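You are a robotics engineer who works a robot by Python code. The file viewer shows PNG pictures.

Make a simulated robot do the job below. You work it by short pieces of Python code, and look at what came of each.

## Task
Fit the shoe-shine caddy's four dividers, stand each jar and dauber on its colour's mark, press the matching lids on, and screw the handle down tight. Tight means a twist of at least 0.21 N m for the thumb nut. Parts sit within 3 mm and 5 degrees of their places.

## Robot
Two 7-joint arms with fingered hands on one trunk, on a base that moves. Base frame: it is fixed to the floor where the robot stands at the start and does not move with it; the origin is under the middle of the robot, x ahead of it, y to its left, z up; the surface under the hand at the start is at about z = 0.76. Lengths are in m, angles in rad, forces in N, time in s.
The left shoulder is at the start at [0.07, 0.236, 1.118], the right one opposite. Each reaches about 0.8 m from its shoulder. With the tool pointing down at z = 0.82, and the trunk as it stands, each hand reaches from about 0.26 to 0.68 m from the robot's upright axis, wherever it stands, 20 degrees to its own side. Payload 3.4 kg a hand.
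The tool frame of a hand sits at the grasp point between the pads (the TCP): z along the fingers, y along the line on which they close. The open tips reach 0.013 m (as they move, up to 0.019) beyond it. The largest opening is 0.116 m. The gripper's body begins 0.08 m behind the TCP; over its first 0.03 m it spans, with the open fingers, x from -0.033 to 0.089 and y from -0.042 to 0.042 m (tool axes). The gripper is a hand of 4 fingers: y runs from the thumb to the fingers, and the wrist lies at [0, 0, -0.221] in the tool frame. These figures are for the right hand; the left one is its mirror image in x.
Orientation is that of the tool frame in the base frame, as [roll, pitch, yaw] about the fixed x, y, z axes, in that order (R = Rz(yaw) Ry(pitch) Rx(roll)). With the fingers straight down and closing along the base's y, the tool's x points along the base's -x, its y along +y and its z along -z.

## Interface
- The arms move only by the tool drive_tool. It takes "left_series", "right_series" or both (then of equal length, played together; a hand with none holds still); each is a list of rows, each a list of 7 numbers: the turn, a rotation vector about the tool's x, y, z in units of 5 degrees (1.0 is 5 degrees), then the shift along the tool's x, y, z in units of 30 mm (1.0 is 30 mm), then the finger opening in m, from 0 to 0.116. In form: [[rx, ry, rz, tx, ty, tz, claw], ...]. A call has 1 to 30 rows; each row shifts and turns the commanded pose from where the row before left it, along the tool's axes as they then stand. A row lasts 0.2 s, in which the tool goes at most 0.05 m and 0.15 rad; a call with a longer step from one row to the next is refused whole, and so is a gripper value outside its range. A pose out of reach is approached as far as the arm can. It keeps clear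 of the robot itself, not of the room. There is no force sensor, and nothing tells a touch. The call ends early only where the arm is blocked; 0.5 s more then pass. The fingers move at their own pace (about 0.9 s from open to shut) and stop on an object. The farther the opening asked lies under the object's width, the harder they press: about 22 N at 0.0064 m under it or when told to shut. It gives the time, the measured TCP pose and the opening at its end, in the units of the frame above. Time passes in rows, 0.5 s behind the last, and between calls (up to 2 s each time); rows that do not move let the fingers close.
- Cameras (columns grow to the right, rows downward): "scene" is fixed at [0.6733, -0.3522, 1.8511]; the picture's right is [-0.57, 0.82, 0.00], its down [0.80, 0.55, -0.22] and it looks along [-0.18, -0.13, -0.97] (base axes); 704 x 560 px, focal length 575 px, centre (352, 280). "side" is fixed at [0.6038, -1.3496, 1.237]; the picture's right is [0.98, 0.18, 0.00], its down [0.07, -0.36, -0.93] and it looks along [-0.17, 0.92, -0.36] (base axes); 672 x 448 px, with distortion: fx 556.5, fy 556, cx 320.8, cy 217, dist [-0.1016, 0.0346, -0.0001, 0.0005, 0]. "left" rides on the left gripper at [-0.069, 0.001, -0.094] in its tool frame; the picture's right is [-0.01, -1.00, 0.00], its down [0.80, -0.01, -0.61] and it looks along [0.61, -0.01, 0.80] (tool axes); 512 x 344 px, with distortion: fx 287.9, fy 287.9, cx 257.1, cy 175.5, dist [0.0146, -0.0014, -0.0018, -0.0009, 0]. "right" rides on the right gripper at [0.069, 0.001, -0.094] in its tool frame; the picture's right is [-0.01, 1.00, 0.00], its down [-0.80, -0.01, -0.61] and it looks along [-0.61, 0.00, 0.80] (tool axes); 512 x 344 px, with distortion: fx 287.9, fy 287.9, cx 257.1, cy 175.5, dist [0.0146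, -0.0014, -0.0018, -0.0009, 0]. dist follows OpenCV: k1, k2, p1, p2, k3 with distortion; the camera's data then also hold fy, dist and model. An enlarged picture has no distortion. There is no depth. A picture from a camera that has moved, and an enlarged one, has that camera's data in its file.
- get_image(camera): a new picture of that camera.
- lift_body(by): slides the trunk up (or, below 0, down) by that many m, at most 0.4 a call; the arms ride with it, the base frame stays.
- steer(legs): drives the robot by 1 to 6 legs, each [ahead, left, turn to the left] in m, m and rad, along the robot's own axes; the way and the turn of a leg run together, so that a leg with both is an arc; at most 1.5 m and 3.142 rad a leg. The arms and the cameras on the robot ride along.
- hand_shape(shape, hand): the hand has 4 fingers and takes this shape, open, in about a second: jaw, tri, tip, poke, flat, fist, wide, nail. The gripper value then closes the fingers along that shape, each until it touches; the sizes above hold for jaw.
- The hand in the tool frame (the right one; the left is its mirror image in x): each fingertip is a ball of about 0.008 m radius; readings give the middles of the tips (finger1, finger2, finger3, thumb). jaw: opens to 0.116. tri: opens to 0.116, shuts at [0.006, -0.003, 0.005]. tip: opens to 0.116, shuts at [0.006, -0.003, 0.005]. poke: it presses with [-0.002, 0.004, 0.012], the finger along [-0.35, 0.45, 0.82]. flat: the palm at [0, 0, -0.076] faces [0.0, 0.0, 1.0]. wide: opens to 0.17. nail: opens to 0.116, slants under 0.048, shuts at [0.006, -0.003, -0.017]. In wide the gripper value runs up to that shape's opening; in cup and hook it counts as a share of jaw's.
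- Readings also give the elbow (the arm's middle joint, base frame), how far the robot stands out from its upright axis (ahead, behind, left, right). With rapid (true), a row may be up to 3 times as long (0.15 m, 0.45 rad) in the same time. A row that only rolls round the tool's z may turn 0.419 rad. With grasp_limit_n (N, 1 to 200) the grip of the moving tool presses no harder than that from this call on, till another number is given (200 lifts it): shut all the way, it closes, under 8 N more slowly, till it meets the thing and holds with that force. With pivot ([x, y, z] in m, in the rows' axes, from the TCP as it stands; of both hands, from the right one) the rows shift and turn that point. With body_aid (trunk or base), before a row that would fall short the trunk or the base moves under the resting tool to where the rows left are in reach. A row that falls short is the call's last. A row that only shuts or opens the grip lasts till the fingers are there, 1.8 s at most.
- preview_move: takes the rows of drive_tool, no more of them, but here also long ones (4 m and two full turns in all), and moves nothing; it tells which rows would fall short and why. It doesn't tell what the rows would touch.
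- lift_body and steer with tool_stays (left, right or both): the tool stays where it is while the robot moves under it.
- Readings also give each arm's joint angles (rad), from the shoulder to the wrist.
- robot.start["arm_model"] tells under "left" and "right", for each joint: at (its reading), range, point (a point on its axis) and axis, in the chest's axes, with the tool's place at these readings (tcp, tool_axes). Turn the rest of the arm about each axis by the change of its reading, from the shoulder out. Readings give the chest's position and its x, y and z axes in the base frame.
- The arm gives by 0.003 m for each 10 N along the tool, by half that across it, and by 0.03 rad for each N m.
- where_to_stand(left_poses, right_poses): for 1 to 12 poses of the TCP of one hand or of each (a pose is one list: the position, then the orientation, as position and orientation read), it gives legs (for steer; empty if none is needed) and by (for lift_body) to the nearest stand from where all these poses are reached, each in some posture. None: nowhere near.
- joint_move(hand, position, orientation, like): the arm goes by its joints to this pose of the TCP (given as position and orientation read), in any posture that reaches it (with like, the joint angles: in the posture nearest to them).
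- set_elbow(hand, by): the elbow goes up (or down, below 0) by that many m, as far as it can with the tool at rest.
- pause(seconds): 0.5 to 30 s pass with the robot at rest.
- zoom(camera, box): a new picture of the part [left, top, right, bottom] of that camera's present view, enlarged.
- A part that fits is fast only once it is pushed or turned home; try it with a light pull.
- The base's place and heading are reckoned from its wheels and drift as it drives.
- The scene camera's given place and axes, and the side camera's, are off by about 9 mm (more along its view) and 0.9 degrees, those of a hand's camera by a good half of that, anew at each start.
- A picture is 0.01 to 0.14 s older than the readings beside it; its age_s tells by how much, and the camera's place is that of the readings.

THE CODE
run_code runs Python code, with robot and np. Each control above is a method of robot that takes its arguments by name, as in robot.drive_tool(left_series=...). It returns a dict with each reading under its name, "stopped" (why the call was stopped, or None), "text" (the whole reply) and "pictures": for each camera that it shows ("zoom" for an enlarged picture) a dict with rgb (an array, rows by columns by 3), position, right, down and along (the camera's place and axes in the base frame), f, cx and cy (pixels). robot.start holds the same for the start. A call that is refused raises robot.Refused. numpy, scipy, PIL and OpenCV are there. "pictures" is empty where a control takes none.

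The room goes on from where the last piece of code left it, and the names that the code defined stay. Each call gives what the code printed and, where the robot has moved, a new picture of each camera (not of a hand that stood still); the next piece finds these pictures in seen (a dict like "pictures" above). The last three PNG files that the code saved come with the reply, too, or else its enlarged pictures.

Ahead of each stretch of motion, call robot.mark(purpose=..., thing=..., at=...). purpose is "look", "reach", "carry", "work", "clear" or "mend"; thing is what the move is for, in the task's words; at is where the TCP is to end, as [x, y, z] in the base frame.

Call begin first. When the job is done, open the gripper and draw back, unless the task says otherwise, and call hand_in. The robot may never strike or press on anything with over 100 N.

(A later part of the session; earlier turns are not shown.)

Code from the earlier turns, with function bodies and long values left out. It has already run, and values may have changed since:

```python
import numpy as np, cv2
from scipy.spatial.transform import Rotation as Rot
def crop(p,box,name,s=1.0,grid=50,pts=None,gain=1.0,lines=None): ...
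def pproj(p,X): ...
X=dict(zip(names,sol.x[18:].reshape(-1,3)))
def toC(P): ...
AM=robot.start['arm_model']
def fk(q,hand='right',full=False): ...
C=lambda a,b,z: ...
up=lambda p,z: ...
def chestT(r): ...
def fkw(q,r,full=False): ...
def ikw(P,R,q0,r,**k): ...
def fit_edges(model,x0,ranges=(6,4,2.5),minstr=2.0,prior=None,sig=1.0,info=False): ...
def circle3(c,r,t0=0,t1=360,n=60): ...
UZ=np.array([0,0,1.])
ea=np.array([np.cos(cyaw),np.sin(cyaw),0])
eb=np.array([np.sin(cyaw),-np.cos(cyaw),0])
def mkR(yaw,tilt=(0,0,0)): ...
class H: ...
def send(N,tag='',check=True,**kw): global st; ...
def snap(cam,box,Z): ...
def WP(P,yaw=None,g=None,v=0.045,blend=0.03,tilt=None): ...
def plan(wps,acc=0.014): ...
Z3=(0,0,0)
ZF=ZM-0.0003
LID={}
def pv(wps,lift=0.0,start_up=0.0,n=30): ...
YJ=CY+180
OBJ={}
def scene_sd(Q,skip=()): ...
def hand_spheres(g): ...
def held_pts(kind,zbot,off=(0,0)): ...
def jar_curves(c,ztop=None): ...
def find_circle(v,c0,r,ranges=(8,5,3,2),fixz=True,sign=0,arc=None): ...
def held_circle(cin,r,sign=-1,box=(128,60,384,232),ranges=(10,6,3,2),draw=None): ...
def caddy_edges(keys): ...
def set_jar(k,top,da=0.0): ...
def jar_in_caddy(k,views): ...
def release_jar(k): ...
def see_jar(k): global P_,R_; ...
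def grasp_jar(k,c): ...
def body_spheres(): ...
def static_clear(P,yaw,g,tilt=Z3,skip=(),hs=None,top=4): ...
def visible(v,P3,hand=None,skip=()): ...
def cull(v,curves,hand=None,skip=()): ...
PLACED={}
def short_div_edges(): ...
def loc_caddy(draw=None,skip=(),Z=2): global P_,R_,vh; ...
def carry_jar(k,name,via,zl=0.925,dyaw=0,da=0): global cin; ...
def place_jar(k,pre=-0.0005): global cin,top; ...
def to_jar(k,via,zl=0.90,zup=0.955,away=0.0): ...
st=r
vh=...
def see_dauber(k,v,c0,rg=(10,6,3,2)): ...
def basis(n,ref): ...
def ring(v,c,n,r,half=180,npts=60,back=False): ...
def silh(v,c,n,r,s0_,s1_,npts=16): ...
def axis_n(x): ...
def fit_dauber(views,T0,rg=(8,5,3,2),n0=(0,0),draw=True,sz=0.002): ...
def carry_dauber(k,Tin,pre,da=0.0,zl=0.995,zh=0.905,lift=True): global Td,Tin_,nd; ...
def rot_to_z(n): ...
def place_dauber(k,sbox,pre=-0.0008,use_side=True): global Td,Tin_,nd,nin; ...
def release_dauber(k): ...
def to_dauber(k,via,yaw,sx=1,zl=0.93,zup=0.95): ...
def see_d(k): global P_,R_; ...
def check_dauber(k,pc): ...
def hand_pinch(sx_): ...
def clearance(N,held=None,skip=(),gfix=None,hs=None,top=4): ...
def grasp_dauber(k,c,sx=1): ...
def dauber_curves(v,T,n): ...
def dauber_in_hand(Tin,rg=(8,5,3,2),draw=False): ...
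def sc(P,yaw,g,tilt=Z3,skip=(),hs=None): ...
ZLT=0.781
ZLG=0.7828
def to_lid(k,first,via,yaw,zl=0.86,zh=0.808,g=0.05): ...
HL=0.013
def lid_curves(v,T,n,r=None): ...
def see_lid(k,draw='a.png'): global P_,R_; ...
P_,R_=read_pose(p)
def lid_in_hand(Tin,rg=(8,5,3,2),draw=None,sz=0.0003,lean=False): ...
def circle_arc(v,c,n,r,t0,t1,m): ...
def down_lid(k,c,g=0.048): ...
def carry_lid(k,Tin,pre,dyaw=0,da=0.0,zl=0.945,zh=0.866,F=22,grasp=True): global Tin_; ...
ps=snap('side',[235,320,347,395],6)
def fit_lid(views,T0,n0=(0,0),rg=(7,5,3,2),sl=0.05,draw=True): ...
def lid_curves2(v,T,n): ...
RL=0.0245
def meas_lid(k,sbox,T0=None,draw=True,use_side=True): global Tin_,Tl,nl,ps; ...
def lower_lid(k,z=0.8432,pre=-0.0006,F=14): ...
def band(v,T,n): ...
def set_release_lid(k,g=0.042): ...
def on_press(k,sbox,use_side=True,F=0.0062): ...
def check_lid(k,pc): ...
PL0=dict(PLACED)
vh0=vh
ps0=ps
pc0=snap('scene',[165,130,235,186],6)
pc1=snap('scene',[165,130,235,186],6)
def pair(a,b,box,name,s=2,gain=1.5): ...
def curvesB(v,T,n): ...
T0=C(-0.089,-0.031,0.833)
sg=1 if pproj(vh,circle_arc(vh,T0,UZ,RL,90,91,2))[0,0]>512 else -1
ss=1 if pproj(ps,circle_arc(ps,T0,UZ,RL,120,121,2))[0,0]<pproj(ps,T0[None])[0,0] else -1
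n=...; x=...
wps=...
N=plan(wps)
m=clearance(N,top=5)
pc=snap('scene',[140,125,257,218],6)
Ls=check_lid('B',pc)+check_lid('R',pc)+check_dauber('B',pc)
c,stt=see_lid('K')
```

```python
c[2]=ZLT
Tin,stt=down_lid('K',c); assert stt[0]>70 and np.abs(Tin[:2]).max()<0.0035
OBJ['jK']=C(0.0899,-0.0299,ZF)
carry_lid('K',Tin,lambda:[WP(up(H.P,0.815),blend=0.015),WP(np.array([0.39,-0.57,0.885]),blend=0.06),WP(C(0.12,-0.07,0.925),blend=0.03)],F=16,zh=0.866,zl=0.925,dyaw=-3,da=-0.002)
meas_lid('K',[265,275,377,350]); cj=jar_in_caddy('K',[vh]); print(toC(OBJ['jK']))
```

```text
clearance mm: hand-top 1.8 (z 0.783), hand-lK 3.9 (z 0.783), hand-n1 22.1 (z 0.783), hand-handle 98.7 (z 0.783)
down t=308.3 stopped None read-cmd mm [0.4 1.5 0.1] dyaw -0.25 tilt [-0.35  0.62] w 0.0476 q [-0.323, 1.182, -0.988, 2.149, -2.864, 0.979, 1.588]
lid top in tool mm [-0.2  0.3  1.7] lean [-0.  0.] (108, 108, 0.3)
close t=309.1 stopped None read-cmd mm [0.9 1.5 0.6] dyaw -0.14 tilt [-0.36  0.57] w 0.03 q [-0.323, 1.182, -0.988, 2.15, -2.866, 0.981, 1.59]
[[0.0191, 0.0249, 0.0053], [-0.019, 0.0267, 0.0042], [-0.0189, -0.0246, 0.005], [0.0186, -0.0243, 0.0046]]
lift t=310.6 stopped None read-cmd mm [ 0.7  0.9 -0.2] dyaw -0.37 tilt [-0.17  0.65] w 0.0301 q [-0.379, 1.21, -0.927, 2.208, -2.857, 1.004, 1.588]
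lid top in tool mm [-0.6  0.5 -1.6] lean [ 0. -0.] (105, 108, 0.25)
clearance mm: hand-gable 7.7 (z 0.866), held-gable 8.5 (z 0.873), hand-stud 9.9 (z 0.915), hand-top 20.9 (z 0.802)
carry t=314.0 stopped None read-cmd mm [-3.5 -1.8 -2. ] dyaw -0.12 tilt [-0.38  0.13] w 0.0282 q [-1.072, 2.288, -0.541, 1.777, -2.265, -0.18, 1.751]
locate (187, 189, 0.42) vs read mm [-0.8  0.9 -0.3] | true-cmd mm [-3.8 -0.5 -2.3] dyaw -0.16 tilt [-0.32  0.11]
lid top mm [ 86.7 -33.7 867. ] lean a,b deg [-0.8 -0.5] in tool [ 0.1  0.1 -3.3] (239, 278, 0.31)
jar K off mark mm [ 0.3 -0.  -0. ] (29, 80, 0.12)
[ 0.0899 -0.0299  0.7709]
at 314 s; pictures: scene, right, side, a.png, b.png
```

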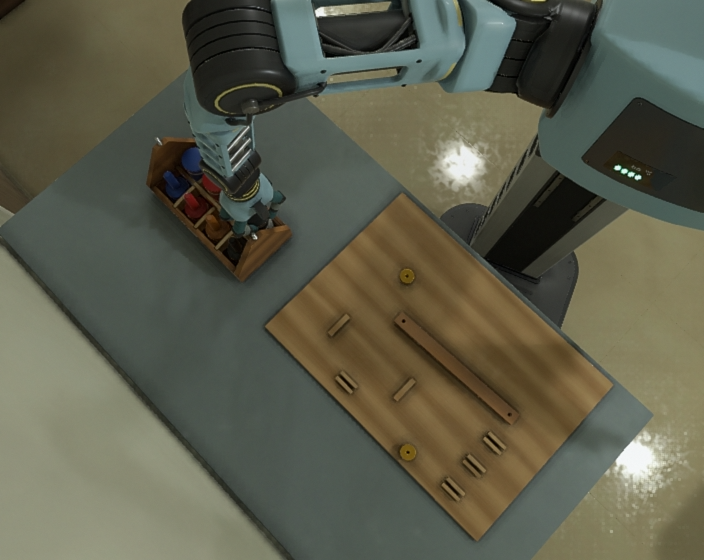

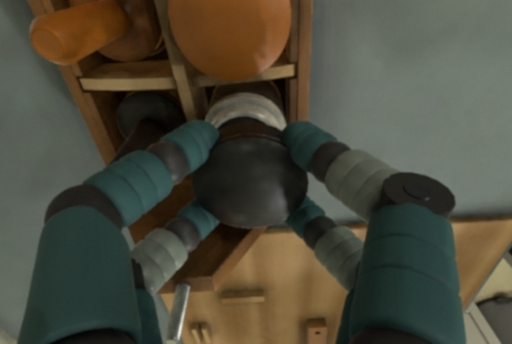

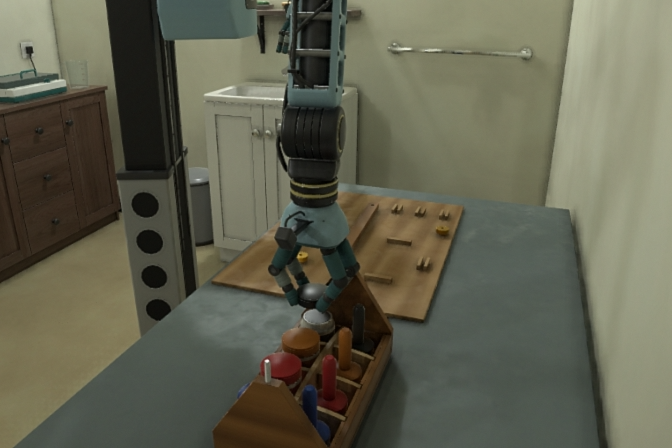

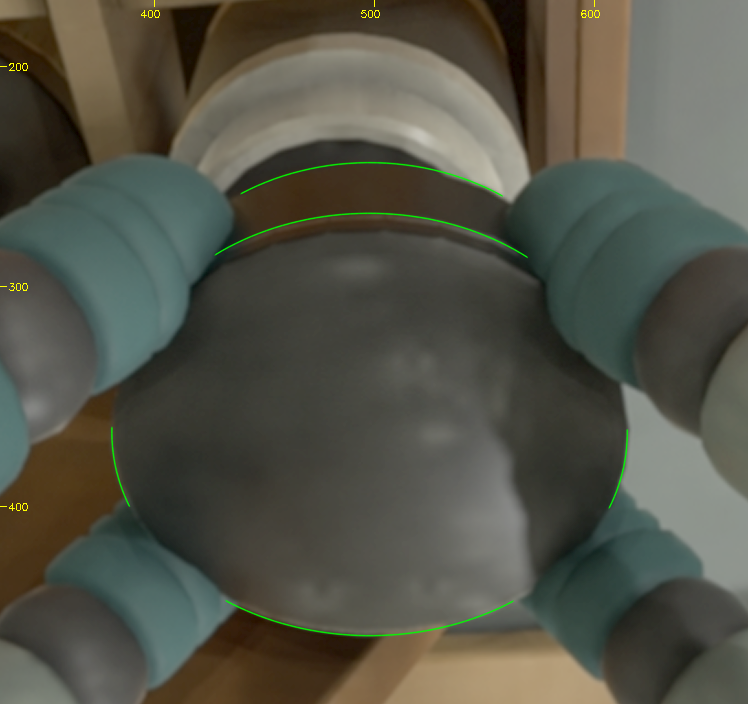

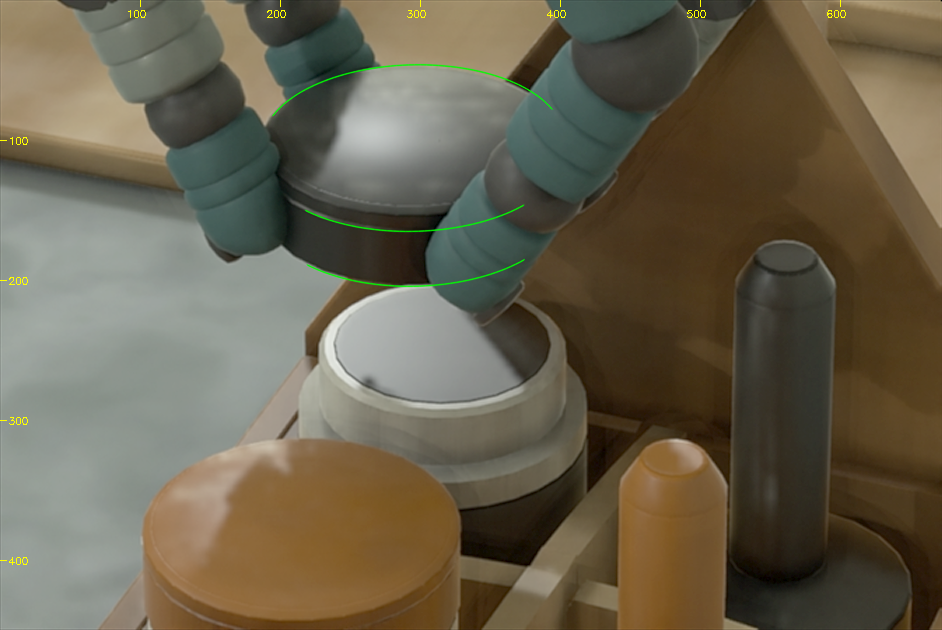

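```python
nl=UZ.copy(); lower_lid('K',z=0.845,pre=-0.0008); meas_lid('K',[265,285,377,360]); print(st['right_fingertips']); print(static_clear(P_,H.yaw,0.03,H.tilt,skip=('jK',)))
```

```text
clearance mm: hand-gable 4.9 (z 0.842), hand-stud 7.3 (z 0.842), held-gable 8.0 (z 0.850), hand-dK 10.3 (z 0.842)
lower t=315.2 stopped None read-cmd mm [ 1.8  0.6 -0.1] dyaw -0.29 tilt [-0.31  0.17] w 0.0285 q [-1.159, 2.224, -0.426, 1.703, -2.498, -0.14, 1.963]
locate (145, 169, 0.47) vs read mm [-0.9  0.4 -0.4] | true-cmd mm [ 1.   0.6 -0.1] dyaw -0.29 tilt [-0.31  0.17]
lid top mm [ 90.  -28.9 844.9] lean a,b deg [-0.7 -0. ] in tool [-0.1  0.1 -3.3] (244, 278, 0.36)
[[0.0193, 0.0198, 0.005], [-0.0186, 0.0213, 0.0039], [-0.0188, -0.0201, 0.0037], [0.0189, -0.0202, 0.0037]]
gable 3.9, stud 6.7, dK 10.2, JO 15.5
at 315 s; pictures: scene, right, side, a.png, b.png
```

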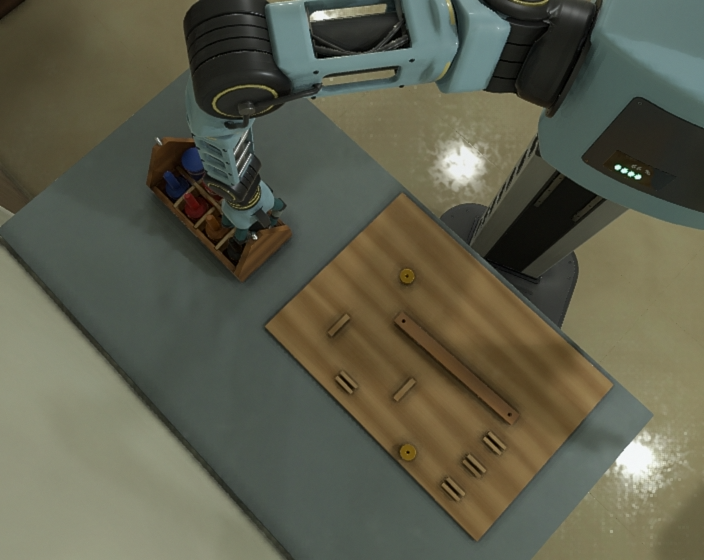

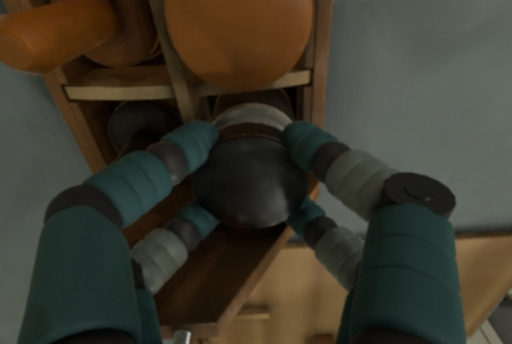

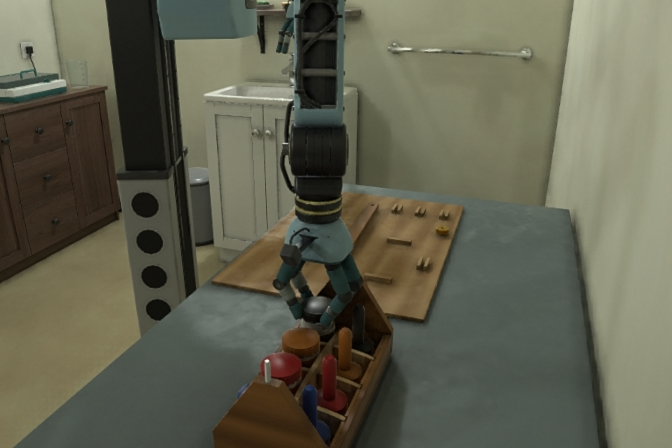

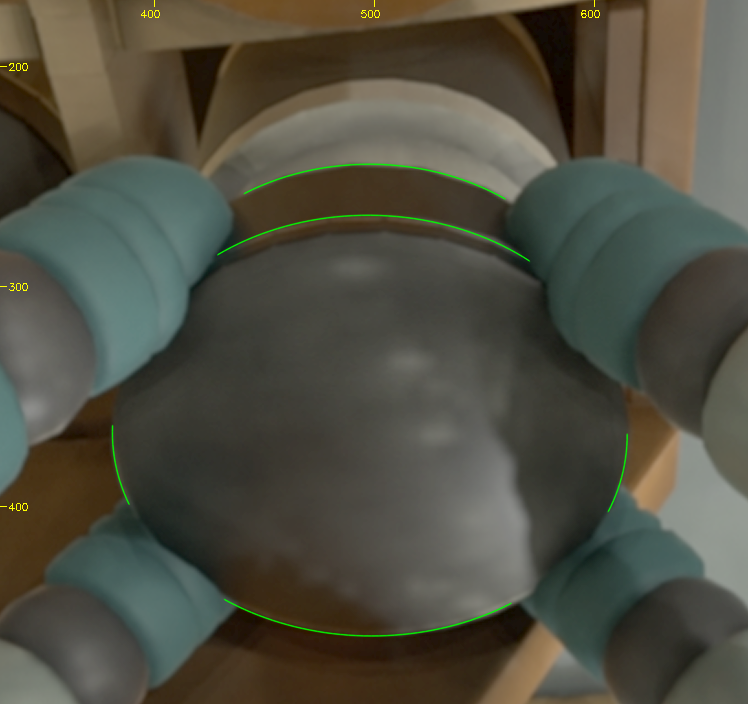

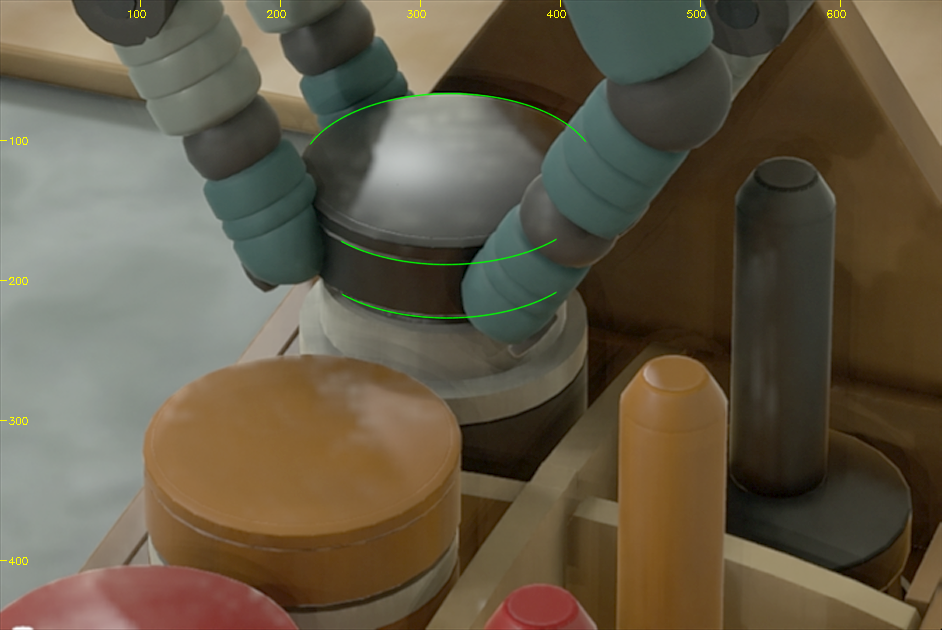

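```python
on_press('K',[265,290,377,365],F=0.0068)
```

```text
NOT MOVED: right hand would fall short: row 3, 4 (row 3: joint 1, 5 at its end (1 is at the shoulder); short by 0.004 m and 0.0 rad; another posture of the arm reaches the last pose; with body_aid the robot looks for a place from which the rows are in reach)
right fingertips at the last pose, as now bent (base frame): [[0.457, -0.713, 0.823], [0.465, -0.676, 0.823], [0.505, -0.686, 0.823], [0.496, -0.723, 0.823]]
Traceback (most recent call last):
  File "code123", line 1, in <module>
    on_press('K',[265,290,377,365],F=0.0068)
    ~~~~~~~~^^^^^^^^^^^^^^^^^^^^^^^^^^^^^^^^
  File "code113", line 5, in on_press
    go(WP(H.P+[dP[0],dP[1],-0.0015],v=0.003,blend=0),WP(H.P+dP-[0,0,0.0005],v=0.004),tag='on',grasp_limit_n=20)
    ~~^^^^^^^^^^^^^^^^^^^^^^^^^^^^^^^^^^^^^^^^^^^^^^^^^^^^^^^^^^^^^^^^^^^^^^^^^^^^^^^^^^^^^^^^^^^^^^^^^^^^^^^^^
  File "code27", line 51, in go
    def go(*wps,tag='',**kw): return send(plan(wps),tag,**kw)
                                     ~~~~^^^^^^^^^^^^^^^^^^^^
  File "code27", line 46, in send
    if 'right hand would fall short' in pv: print('NOT MOVED:',pv['text']); raise RuntimeError('preview')
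                                                                            ^^^^^^^^^^^^^^^^^^^^^^^^^^^^^
RuntimeError: preview
at 315 s; pictures: scene, side
```

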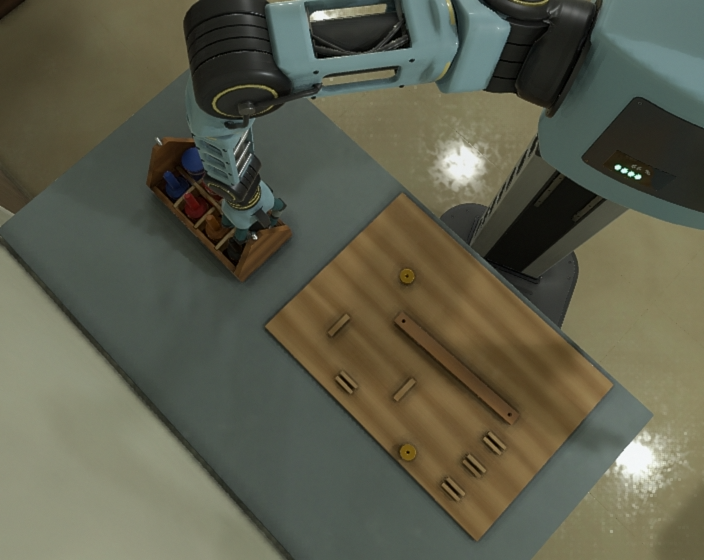

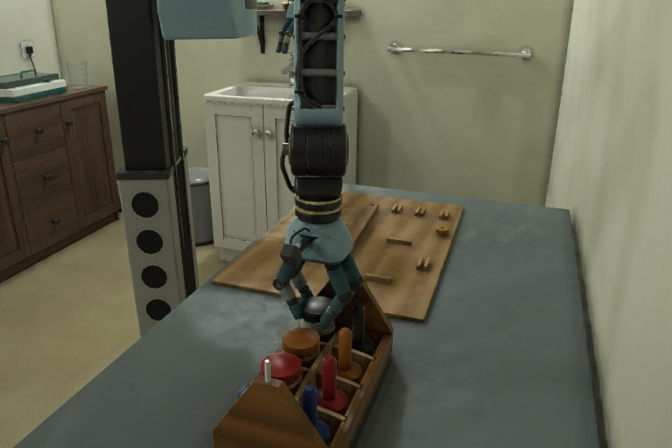

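```python
lo,hi=np.array(AM['right']['range']).T
def selfmotion(P,R,q0,r,dz=0.0,sign=1,n=60,step=0.08):
    c,Rc=chestT(r); Pc=Rc.T@(P-c-[0,0,dz]); Rt0=Rc.T@R; q=np.array(q0,float); out=[]; prev=None
    def corr(q):
        for _ in range(40):
            p,Rt,pts,axs=fk(q,'right',True); e=np.r_[Pc-p,0.25*Rot.from_matrix(Rt0@Rt.T).as_rotvec()]; J=np.vstack([np.cross(axs,p-pts).T,0.25*axs.T])
            if np.linalg.norm(e)<1e-5: break
            dq=J.T@np.linalg.solve(J@J.T+1e-7*np.eye(6),e); q=q+dq*min(1,0.15/np.abs(dq).max())
        return q,J,pts
    for i in range(n):
        q,J,pts=corr(q); nv=np.linalg.svd(J)[2][-1]
        if prev is None: nv=nv*np.sign(nv[0])*sign
        elif nv@prev<0: nv=-nv
        prev=nv; out.append((q.copy(),c+[0,0,dz]+Rc@pts[3])); q=q+nv*step
    return out
q0=np.array(st['right_joint angles']); Rw=mkR(H.yaw,H.tilt); Pw=fkw(q0,st)[0]; print(Pw-H.P)
for lab,P,dz in (('now',Pw,0),('press',Pw-[0,0,0.021],0),('press, trunk -0.05',Pw-[0,0,0.021],-0.05)):
    print(lab)
    for q,e in selfmotion(P,Rw,q0,st,dz,1,n=90)[::5]:
        print('  ',np.round(q,2),np.round(e,3),'ok' if ((q>lo)&(q<hi)).all() else 'OUT '+str(np.where((q<=lo)|(q>=hi))[0]+1))
```

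```text
[-0.      0.0012  0.0018]
now
   [-1.16  2.22 -0.43  1.7  -2.5  -0.15  1.96] [ 0.452 -0.634  1.362] OUT [1]
   [-1.13  2.18 -0.42  1.7  -2.8  -0.13  2.22] [ 0.444 -0.642  1.363] ok
   [-1.1   2.14 -0.41  1.7  -3.09 -0.12  2.49] [ 0.437 -0.648  1.363] OUT [5]
   [-1.07  2.11 -0.4   1.7  -3.39 -0.13  2.75] [ 0.43  -0.654  1.363] OUT [5]
   [-1.04  2.07 -0.4   1.7  -3.69 -0.14  3.01] [ 0.422 -0.661  1.362] OUT [5 7]
   [-0.99  2.02 -0.4   1.7  -3.99 -0.17  3.27] [ 0.411 -0.67   1.361] OUT [5 7]
   [-0.9   1.94 -0.41  1.7  -4.29 -0.25  3.49] [ 0.392 -0.682  1.357] OUT [5 7]
   [-0.7   1.81 -0.49  1.7  -4.53 -0.37  3.61] [ 0.363 -0.698  1.347] OUT [5 7]
   [-0.41  1.73 -0.7   1.7  -4.65 -0.46  3.64] [ 0.341 -0.707  1.337] OUT [5 7]
   [-0.11  1.69 -0.95  1.7  -4.7  -0.51  3.65] [ 0.33  -0.711  1.33 ] OUT [5 7]
   [ 0.19  1.67 -1.22  1.7  -4.73 -0.54  3.65] [ 0.322 -0.713  1.326] OUT [5 7]
   [ 0.48  1.66 -1.48  1.7  -4.76 -0.57  3.64] [ 0.316 -0.714  1.322] OUT [5 7]
   [ 0.77  1.67 -1.75  1.7  -4.78 -0.59  3.64] [ 0.31  -0.716  1.318] OUT [5 7]
   [ 1.07  1.68 -2.02  1.7  -4.8  -0.62  3.64] [ 0.304 -0.717  1.314] OUT [5 7]
   [ 1.36  1.7  -2.29  1.7  -4.83 -0.66  3.63] [ 0.296 -0.718  1.307] OUT [5 7]
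   [ 1.67  1.75 -2.53  1.7  -4.88 -0.72  3.62] [ 0.283 -0.719  1.297] OUT [5 7]
   [ 1.96  1.87 -2.7   1.7  -4.98 -0.84  3.58] [ 0.257 -0.717  1.273] OUT [3 5 7]
   [ 2.18  2.07 -2.74  1.7  -5.13 -1.03  3.5 ] [ 0.224 -0.704  1.231] OUT [3 5 7]
press
   [-1.28  2.19 -0.33  1.63 -2.5  -0.14  1.96] [ 0.453 -0.637  1.341] OUT [1]
   [-1.25  2.15 -0.31  1.63 -2.8  -0.12  2.22] [ 0.445 -0.644  1.342] OUT [1]
   [-1.23  2.12 -0.3   1.63 -3.1  -0.12  2.49] [ 0.439 -0.65   1.342] OUT [1 5]
   [-1.21  2.09 -0.29  1.63 -3.39 -0.12  2.75] [ 0.432 -0.656  1.342] OUT [1 5]
   [-1.19  2.05 -0.27  1.63 -3.69 -0.13  3.02] [ 0.425 -0.662  1.342] OUT [1 5 7]
   [-1.16  2.   -0.25  1.63 -3.99 -0.16  3.27] [ 0.414 -0.67   1.34 ] OUT [1 5 7]
   [-1.1   1.91 -0.23  1.63 -4.3  -0.23  3.49] [ 0.396 -0.682  1.337] OUT [5 7]
   [-0.96  1.76 -0.23  1.63 -4.57 -0.37  3.62] [ 0.363 -0.699  1.325] OUT [5 7]
   [-0.68  1.65 -0.41  1.63 -4.7  -0.47  3.64] [ 0.338 -0.708  1.314] OUT [5 7]
   [-0.39  1.62 -0.68  1.63 -4.73 -0.51  3.64] [ 0.331 -0.71   1.31 ] OUT [5 7]
   [-0.1   1.61 -0.95  1.63 -4.74 -0.52  3.64] [ 0.327 -0.711  1.308] OUT [5 7]
   [ 0.19  1.6  -1.23  1.63 -4.75 -0.53  3.64] [ 0.325 -0.712  1.306] OUT [5 7]
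   [ 0.47  1.6  -1.51  1.63 -4.76 -0.54  3.64] [ 0.323 -0.712  1.305] OUT [5 7]
   [ 0.76  1.6  -1.79  1.63 -4.77 -0.55  3.64] [ 0.322 -0.712  1.304] OUT [5 7]
   [ 1.05  1.6  -2.07  1.63 -4.78 -0.55  3.64] [ 0.32  -0.713  1.303] OUT [5 7]
   [ 1.34  1.61 -2.34  1.63 -4.79 -0.57  3.64] [ 0.317 -0.713  1.301] OUT [5 7]
   [ 1.63  1.63 -2.62  1.63 -4.81 -0.59  3.64] [ 0.312 -0.714  1.298] OUT [3 5 7]
   [ 1.93  1.69 -2.85  1.63 -4.86 -0.65  3.62] [ 0.298 -0.716  1.288] OUT [3 5 7]
press, trunk -0.05
   [-1.02  2.27 -0.55  1.78 -2.5  -0.17  1.96] [ 0.451 -0.628  1.339] ok
   [-0.98  2.23 -0.55  1.78 -2.8  -0.15  2.22] [ 0.442 -0.637  1.34 ] ok
   [-0.94  2.19 -0.54  1.78 -3.09 -0.14  2.49] [ 0.434 -0.644  1.34 ] OUT [5]
   [-0.9   2.16 -0.55  1.78 -3.39 -0.15  2.75] [ 0.426 -0.651  1.34 ] OUT [5]
   [-0.85  2.12 -0.55  1.78 -3.69 -0.16  3.01] [ 0.417 -0.659  1.34 ] OUT [5 7]
   [-0.79  2.06 -0.56  1.78 -3.98 -0.2   3.26] [ 0.404 -0.668  1.338] OUT [5 7]
   [-0.66  1.98 -0.61  1.78 -4.27 -0.28  3.47] [ 0.383 -0.682  1.333] OUT [5 7]
   [-0.43  1.88 -0.73  1.78 -4.49 -0.39  3.59] [ 0.356 -0.697  1.323] OUT [5 7]
   [-0.14  1.81 -0.94  1.78 -4.61 -0.48  3.63] [ 0.334 -0.707  1.312] OUT [5 7]
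   [ 0.16  1.77 -1.18  1.78 -4.68 -0.55  3.63] [ 0.318 -0.712  1.302] OUT [5 7]
   [ 0.47  1.75 -1.43  1.78 -4.73 -0.6   3.64] [ 0.306 -0.716  1.294] OUT [5 7]
   [ 0.77  1.75 -1.69  1.78 -4.77 -0.65  3.63] [ 0.296 -0.718  1.286] OUT [5 7]
   [ 1.07  1.77 -1.94  1.78 -4.81 -0.71  3.63] [ 0.284 -0.72   1.277] OUT [5 7]
   [ 1.37  1.8  -2.19  1.78 -4.87 -0.77  3.61] [ 0.271 -0.721  1.265] OUT [5 7]
   [ 1.67  1.87 -2.4   1.78 -4.94 -0.87  3.59] [ 0.252 -0.72   1.245] OUT [5 7]
   [ 1.96  2.01 -2.55  1.78 -5.04 -1.01  3.54] [ 0.226 -0.713  1.213] OUT [5 7]
   [ 2.2   2.19 -2.6   1.78 -5.19 -1.2   3.45] [ 0.201 -0.694  1.166] OUT [3 5 7]
   [ 2.39  2.4  -2.57  1.78 -5.36 -1.39  3.33] [ 0.186 -0.662  1.116] OUT [3 5 7]
at 315 s; pictures: none, as the robot has not moved
```

```python
robot.mark(purpose='carry',thing='black lid',at=[float(v) for v in C(0.09,-0.03,0.828)])
r=robot.lift_body(by=-0.04,tool_stays='right'); st=r; print(r['stopped'],r['time'],r['chest position'],r['right_joint angles'],np.round((np.array(r['right_position'])-H.P)*1000,1))
meas_lid('K',[265,285,377,360]); print(toC(P_))
```

```text
None 316.7 [0.1415, -0.2301, 1.2806] [-0.969, 2.297, -0.592, 1.819, -2.508, -0.171, 1.976] [ 1.5  0.4 -0.6]
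locate (152, 168, 0.48) vs read mm [-0.9  0.3 -0.3] | true-cmd mm [ 0.9  0.4 -0.7] dyaw -0.14 tilt [-0.36  0.14]
lid top mm [ 89.9 -29.  844.7] lean a,b deg [0.4 0.2] in tool [-0.2  0.  -3.7] (244, 278, 0.28)
[ 0.0897 -0.029   0.841 ]
at 317 s; pictures: scene, left, side, a.png, b.png
```

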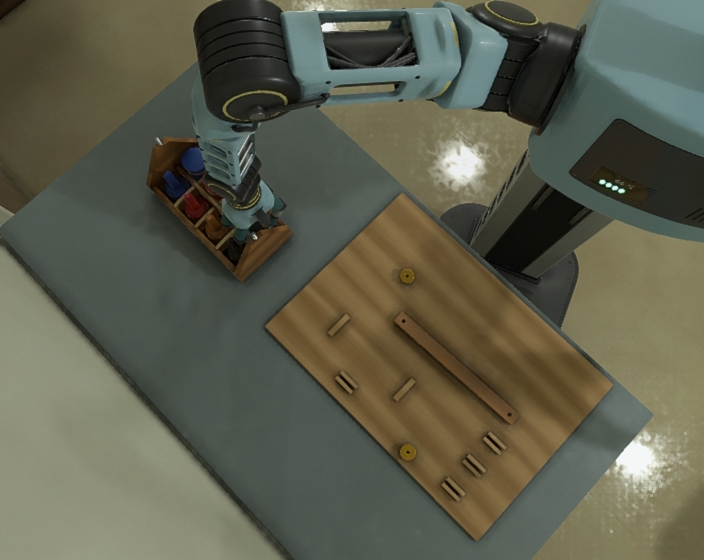

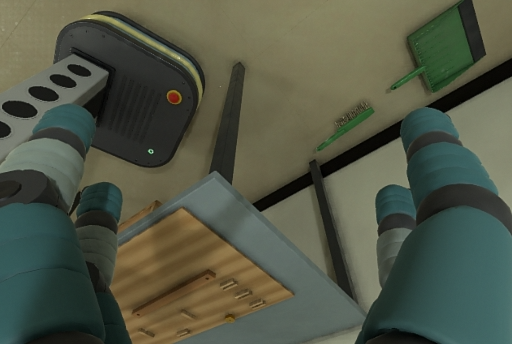

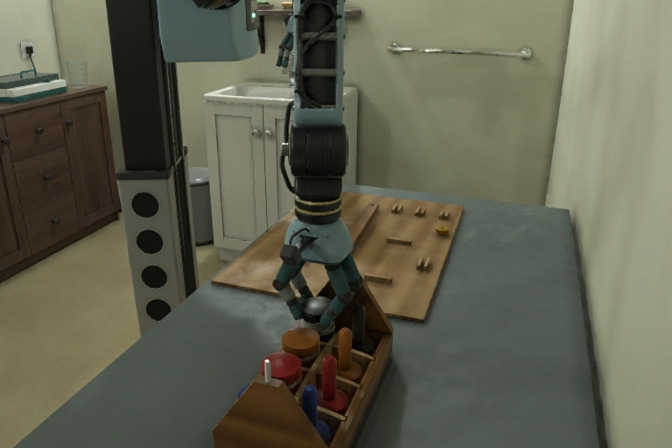

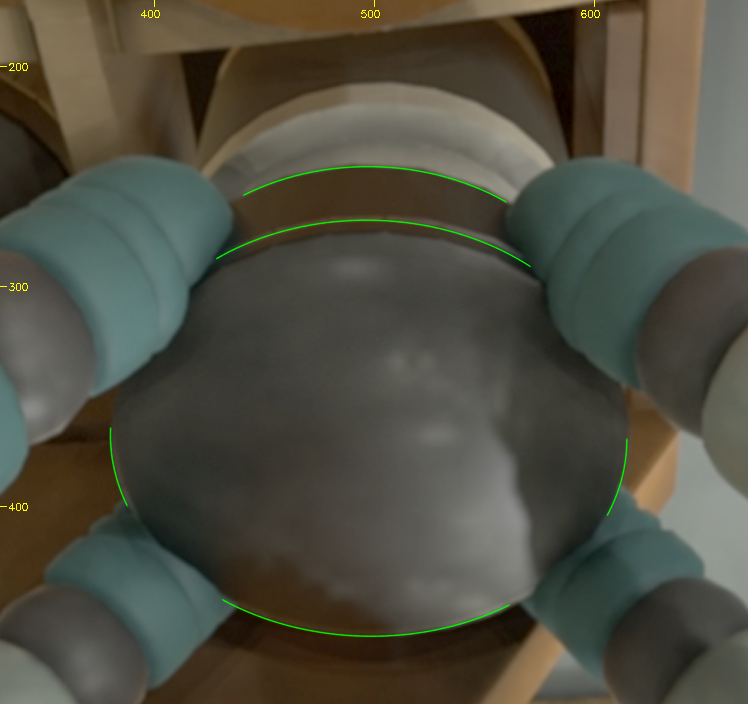

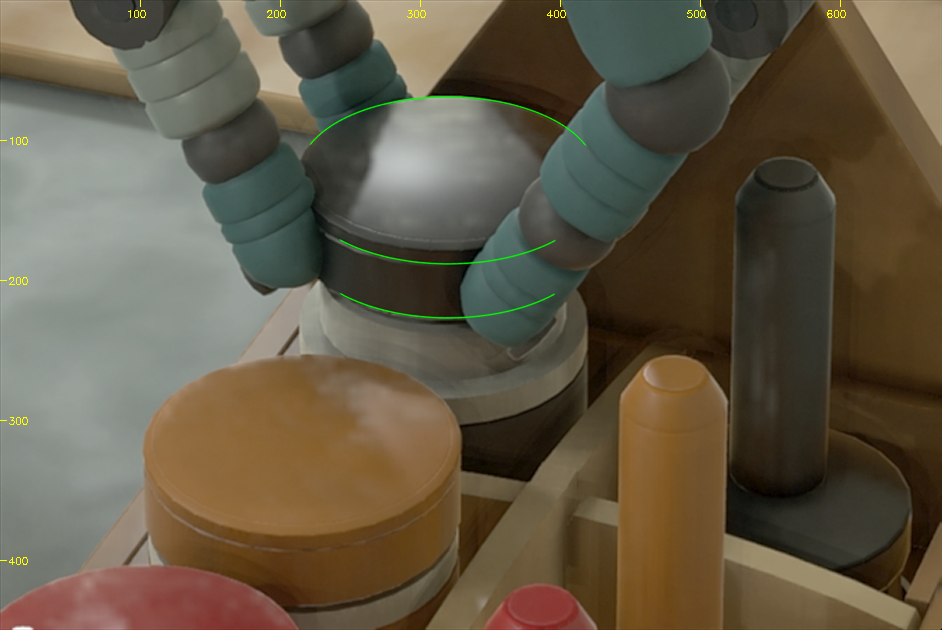

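```python
on_press('K',[265,290,377,365],F=0.0068)
```

```text
on t=318.1 stopped None read-cmd mm [1.7 1.  0.5] dyaw -0.17 tilt [-0.42  0.19] w 0.0287 q [-1.025, 2.267, -0.539, 1.785, -2.501, -0.154, 1.965]
locate (115, 192, 0.32) vs read mm [-1.  -0.5  0. ] | true-cmd mm [0.7 1.1 0.9] dyaw -0.12 tilt [-0.35  0.14]
lid top mm [ 90.8 -29.8 831.6] lean a,b deg [0.2 0.1] in tool [-0.4 -0.2 -3.7] (238, 278, 0.43)
press t=319.3 stopped None read-cmd mm [1.  0.5 4.2] dyaw -0.23 tilt [-0.42 -0.05] w 0.0288 q [-1.037, 2.26, -0.531, 1.775, -2.499, -0.154, 1.963]
locate (115, 211, 0.39) vs read mm [-0.4 -0.1  0.8] | true-cmd mm [0.5 1.  5.1] dyaw -0.20 tilt [-0.41 -0.08]
lid top mm [ 90.3 -30.1 830.4] lean a,b deg [-0.9 -0.6] in tool [-0.  -0.1 -4.2] (232, 278, 0.42)
force ~ 17.1
white band from 14.3 to 20.2 mm under the top
pull t=320.5 stopped None read-cmd mm [ 1.7  0.7 -1.1] dyaw -0.29 tilt [-0.24  0.21] w 0.0288 q [-1.014, 2.272, -0.552, 1.792, -2.492, -0.159, 1.958]
locate (100, 153, 0.28) vs read mm [-1.4  0.5 -0.4] | true-cmd mm [ 0.5  0.6 -0.7] dyaw -0.25 tilt [-0.29  0.2 ]
lid top mm [ 89.9 -30.1 834.1] lean a,b deg [ 0.1 -0.1] in tool [-0.1 -0.  -3.8] (239, 278, 0.58)
white band from 14.3 to 20.2 mm under the top
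at 320 s; pictures: scene, right, side, a.png, b.png
```

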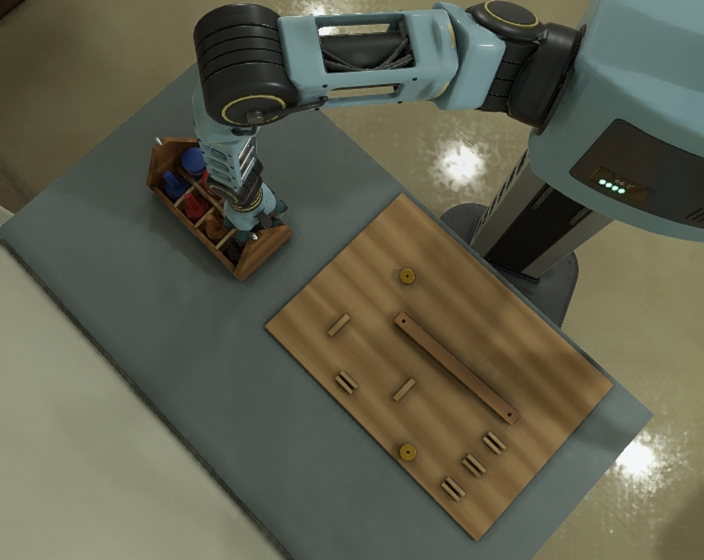

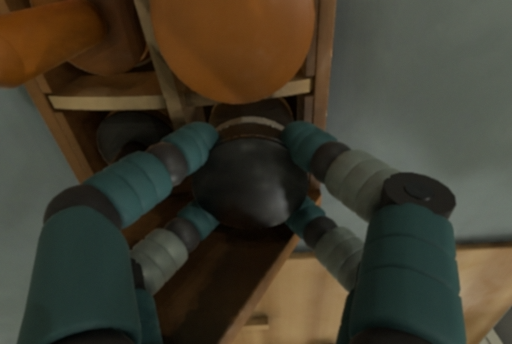

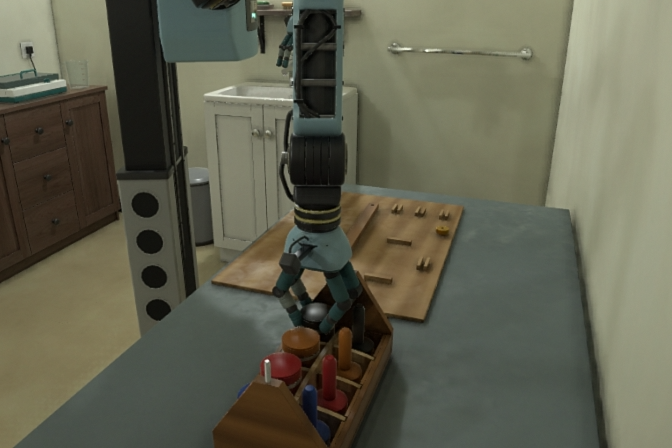

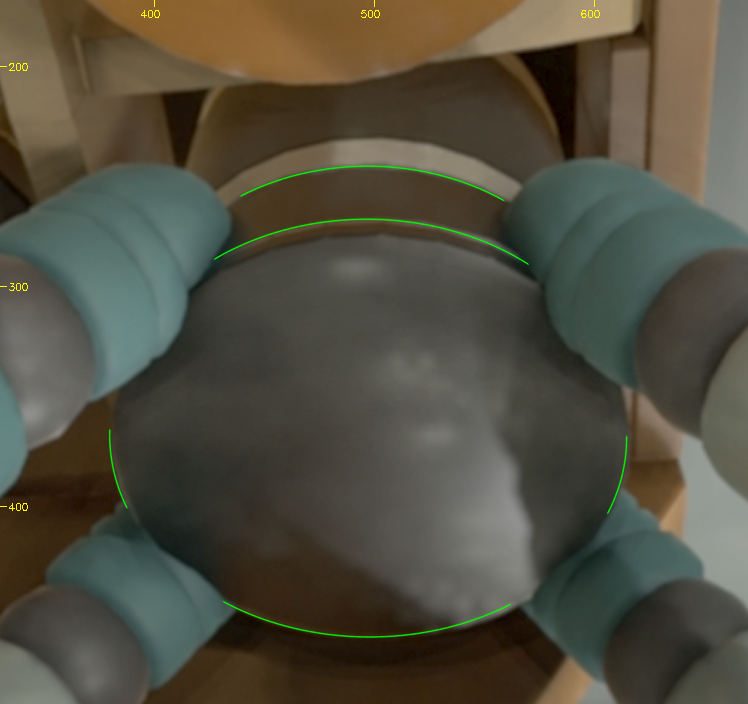

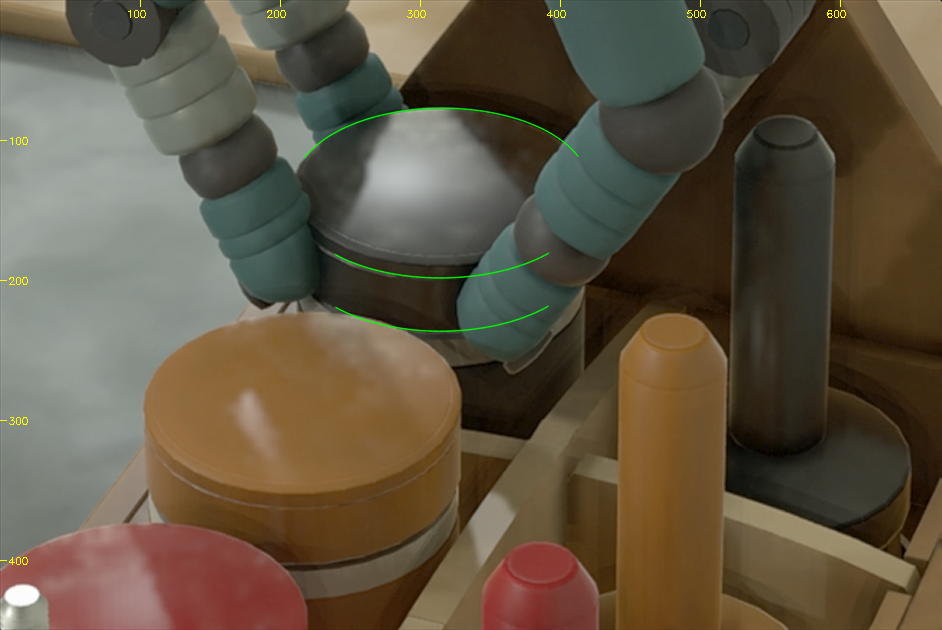

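```python
p1=snap('scene',[380,295,450,351],6); p2=snap('scene',[470,385,540,441],6)
for key,p in (('h1',p1),('h2',p2)):
    x,stt=find_circle(p,up(X[key],0.7812),0.0036,ranges=(6,4,2)); print(key,np.round((x-up(X[key],0.7812))*1000,2),stt)
HC=(np.array(X['h1'][:2])+np.array(X['h2'][:2]))/2; dv=np.array(X['h1'][:2])-np.array(X['h2'][:2]); YH=np.degrees(np.arctan2(dv[1],dv[0]))%360; print(HC,YH,np.linalg.norm(dv),np.linalg.norm(np.array(X['sN'][:2])-np.array(X['sF'][:2])))
for via in ([C(0.19,-0.02,0.94)],[C(0.13,-0.06,0.935),np.array([0.44,-0.5,0.89])],[C(0.19,0.0,0.94),np.array([0.55,-0.45,0.89])]):
    print(pv([WP(up(H.P,0.85)),WP(up(H.P,0.935),blend=0.03,tilt=Z3)]+[WP(p,blend=0.07) for p in via]+[WP(up(HC,0.85),YH),WP(up(HC,0.783))]))
crop(p1,[0,0,p1['rgb'].shape[1],p1['rgb'].shape[0]],'a.png',s=1.0,gain=1.3,lines=[pproj(p1,circle3(up(X['h1'],0.7812),0.0036))])
```

```text
h1 [-0.06  0.04  0.  ] (80, 80, 0.59)
h2 [0.13 0.03 0.  ] (80, 80, 0.55)
[ 0.4877 -0.2492] 262.56444654729194 0.25392859233989745 0.2541306140128201
at [  0.499  -0.628   0.938 256.855]: row 6, 7, 8, 9, 10, 11, 16, 17, 18, 19 (row 6: joint 2, 5 at its end (1 is at the shoulder); short by 0.022 m and 0.0 rad; another posture of the arm reaches the last pos
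at [  0.465  -0.368   0.869 259.83 ]: row 13, 14, 15, 16, 17, 18, 19 (row 13: joint 1, 2 at its end (1 is at the shoulder); short by 0.014 m and 0.0 rad; another posture of the arm reaches the last pose; with
at [  0.512  -0.634   0.938 256.813]: row 6, 7, 8, 9, 10, 11, 12, 13, 18, 19, 20 (row 6: joint 2, 5 at its end (1 is at the shoulder); short by 0.023 m and 0.0 rad; another posture of the arm reaches the last
at 320 s; pictures: scene, side, a.png
```

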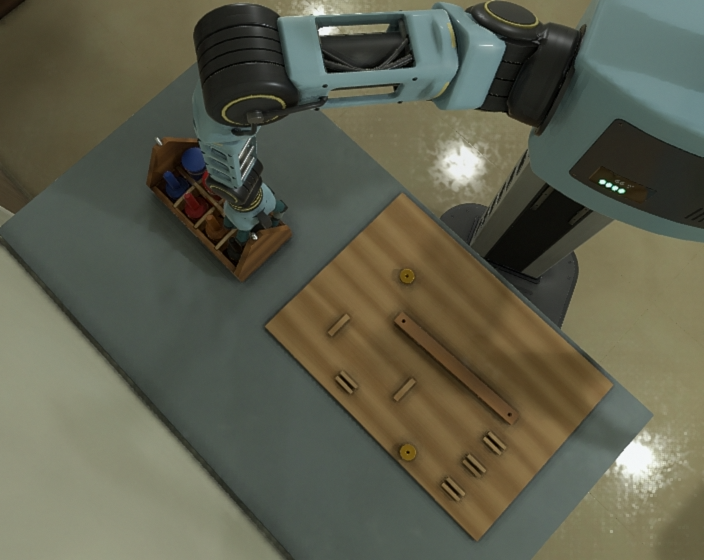

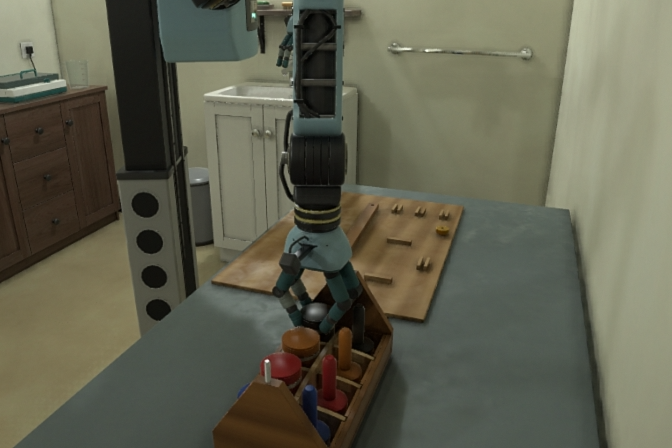

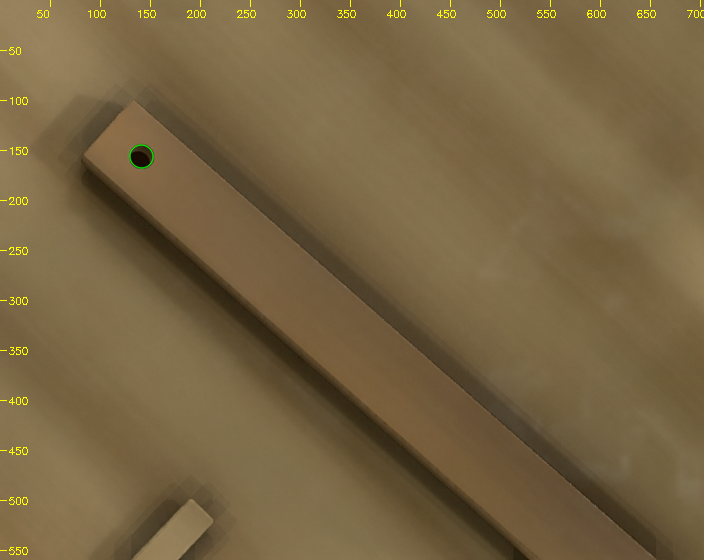

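```python
q0=np.array(st['right_joint angles'])
def track(q,Ps,R):
    for P in Ps: q,e=ikw(P,R,q,st,margin=0.02)
    return q,e
for zs in (0.935,0.96):
    print('rise',zs,pv([WP(up(H.P,0.85)),WP(up(H.P,zs),blend=0.03,tilt=Z3)]))
    qs,e=track(q0,[up(H.P,z) for z in np.linspace(0.84,zs,8)],mkR(H.yaw)); print(np.round(qs,2),e)
    for ze in (0.87,0.92):
        for ql in ([0.9,0.55,-1.8,2.0,-2.2,1.35,1.7],[0.0,0.7,-1.1,2.0,-2.5,1.0,1.6]):
            qe,e=ikw(up(HC,ze),mkR(YH),np.array(ql),st); print('  end',ze,np.round(qe,2),round(e,4))
            out=[]
            for s in np.linspace(0,1,11):
                P,R=fkw(qs+(qe-qs)*s,st); S=hand_spheres(0.046); Q=P+S[:,:3]@R.T; o={k:(v-S[:,3]).min() for k,v in scene_sd(Q).items()}; k=min(o,key=o.get)
                out.append('(%.2f %.2f %.3f t%.0f %s %.0f)'%(*P,np.degrees(np.arccos(-R[2,2])),k,o[k]*1000))
            print('    ',' '.join(out))
```

```text
rise 0.935 ok
[-0.69  2.55 -0.85  2.   -2.52 -0.34  2.  ] 0.00013662915153265083
  end 0.87 [ 1.04  0.66 -1.65  2.01 -2.13  1.39  1.76] 0.0
code129:14: RuntimeWarning: invalid value encountered in arccos
  out.append('(%.2f %.2f %.3f t%.0f %s %.0f)'%(*P,np.degrees(np.arccos(-R[2,2])),k,o[k]*1000))
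     (0.48 -0.70 0.935 tnan stud 20) (0.48 -0.72 0.919 t7 stud 39) (0.47 -0.72 0.890 t11 gable 36) (0.46 -0.70 0.853 t11 gable 12) (0.46 -0.65 0.816 t9 gable -14) (0.46 -0.58 0.788 t7 top 4) (0.47 -0.50 0.776 t7 top -8) (0.48 -0.42 0.781 t8 handle -7) (0.48 -0.35 0.802 t8 handle 13) (0.49 -0.29 0.833 t6 handle 39) (0.49 -0.25 0.870 tnan handle 78)
  end 0.87 [ 0.48  0.56 -1.08  2.01 -2.45  1.71  1.48] 0.0001
     (0.48 -0.70 0.935 tnan stud 20) (0.48 -0.71 0.908 t6 stud 26) (0.47 -0.71 0.875 t9 dK 22) (0.47 -0.69 0.840 t11 gable 6) (0.46 -0.65 0.808 t11 jK -16) (0.47 -0.60 0.783 t9 top -3) (0.47 -0.53 0.769 t6 top -15) (0.48 -0.46 0.771 t3 top -12) (0.49 -0.38 0.789 t1 handle -6) (0.49 -0.31 0.823 t0 handle 29) (0.49 -0.25 0.870 tnan handle 78)
  end 0.92 [ 1.11  0.69 -1.59  2.11 -2.03  1.49  1.78] 0.0
     (0.48 -0.70 0.935 tnan stud 20) (0.48 -0.72 0.920 t7 stud 36) (0.47 -0.71 0.893 t11 gable 28) (0.47 -0.69 0.859 t11 gable 8) (0.47 -0.64 0.827 t10 gable -9) (0.48 -0.57 0.806 t8 top 22) (0.49 -0.49 0.802 t8 top 17) (0.49 -0.41 0.815 t10 handle 24) (0.50 -0.34 0.843 t10 handle 49) (0.49 -0.28 0.879 t7 handle 84) (0.49 -0.25 0.920 tnan handle 127)
  end 0.92 [ 0.54  0.56 -1.02  2.11 -2.36  1.84  1.53] 0.0
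     (0.48 -0.70 0.935 tnan stud 20) (0.48 -0.71 0.907 t6 stud 23) (0.47 -0.70 0.876 t10 gable 18) (0.47 -0.68 0.844 t11 gable -2) (0.47 -0.64 0.815 t10 gable -7) (0.47 -0.58 0.796 t8 top 11) (0.48 -0.51 0.790 t5 top 6) (0.49 -0.44 0.800 t2 handle 14) (0.49 -0.37 0.827 t0 handle 33) (0.49 -0.30 0.868 t1 handle 74) (0.49 -0.25 0.920 tnan handle 127)
rise 0.96 ok
[-0.53  2.55 -0.9   2.04 -2.84 -0.35  2.29] 0.0009040619583009774
  end 0.87 [ 1.04  0.66 -1.65  2.01 -2.13  1.39  1.76] 0.0
     (0.48 -0.70 0.960 t0 stud 42) (0.49 -0.71 0.937 t9 stud 38) (0.49 -0.71 0.905 t15 gable 17) (0.49 -0.68 0.868 t17 gable -1) (0.50 -0.64 0.831 t16 gable -7) (0.50 -0.58 0.803 t14 top 14) (0.51 -0.50 0.789 t11 top 3) (0.51 -0.42 0.791 t9 top 7) (0.51 -0.35 0.808 t8 handle 13) (0.50 -0.29 0.836 t5 handle 42) (0.49 -0.25 0.870 tnan handle 78)
  end 0.87 [ 0.48  0.56 -1.08  2.01 -2.45  1.71  1.48] 0.0001
     (0.48 -0.70 0.960 t0 stud 42) (0.49 -0.70 0.927 t9 stud 24) (0.50 -0.70 0.892 t14 gable 7) (0.51 -0.68 0.858 t17 gable -10) (0.51 -0.64 0.826 t18 gable -11) (0.51 -0.59 0.800 t17 top 9) (0.51 -0.53 0.785 t14 top -4) (0.51 -0.46 0.783 t10 top -3) (0.51 -0.38 0.798 t6 handle -0) (0.50 -0.31 0.827 t2 handle 32) (0.49 -0.25 0.870 tnan handle 78)
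  end 0.92 [ 1.11  0.69 -1.59  2.11 -2.03  1.49  1.78] 0.0
     (0.48 -0.70 0.960 t0 stud 42) (0.49 -0.71 0.938 t10 stud 37) (0.50 -0.70 0.909 t16 gable 13) (0.51 -0.67 0.876 t18 gable 1) (0.51 -0.63 0.845 t17 gable -14) (0.52 -0.56 0.823 t15 top 34) (0.52 -0.48 0.816 t13 top 30) (0.52 -0.41 0.826 t11 handle 30) (0.52 -0.34 0.850 t9 handle 54) (0.50 -0.28 0.883 t6 handle 88) (0.49 -0.25 0.920 tnan handle 127)
  end 0.92 [ 0.54  0.56 -1.02  2.11 -2.36  1.84  1.53] 0.0
     (0.48 -0.70 0.960 t0 stud 42) (0.49 -0.70 0.927 t9 stud 23) (0.50 -0.69 0.894 t15 gable 5) (0.51 -0.66 0.862 t18 gable -8) (0.52 -0.63 0.835 t18 gable -8) (0.52 -0.57 0.815 t17 top 24) (0.52 -0.51 0.806 t13 top 17) (0.52 -0.44 0.813 t9 top 26) (0.52 -0.37 0.835 t5 handle 38) (0.50 -0.30 0.872 t2 handle 76) (0.49 -0.25 0.920 tnan handle 127)
at 320 s; pictures: scene, side
```

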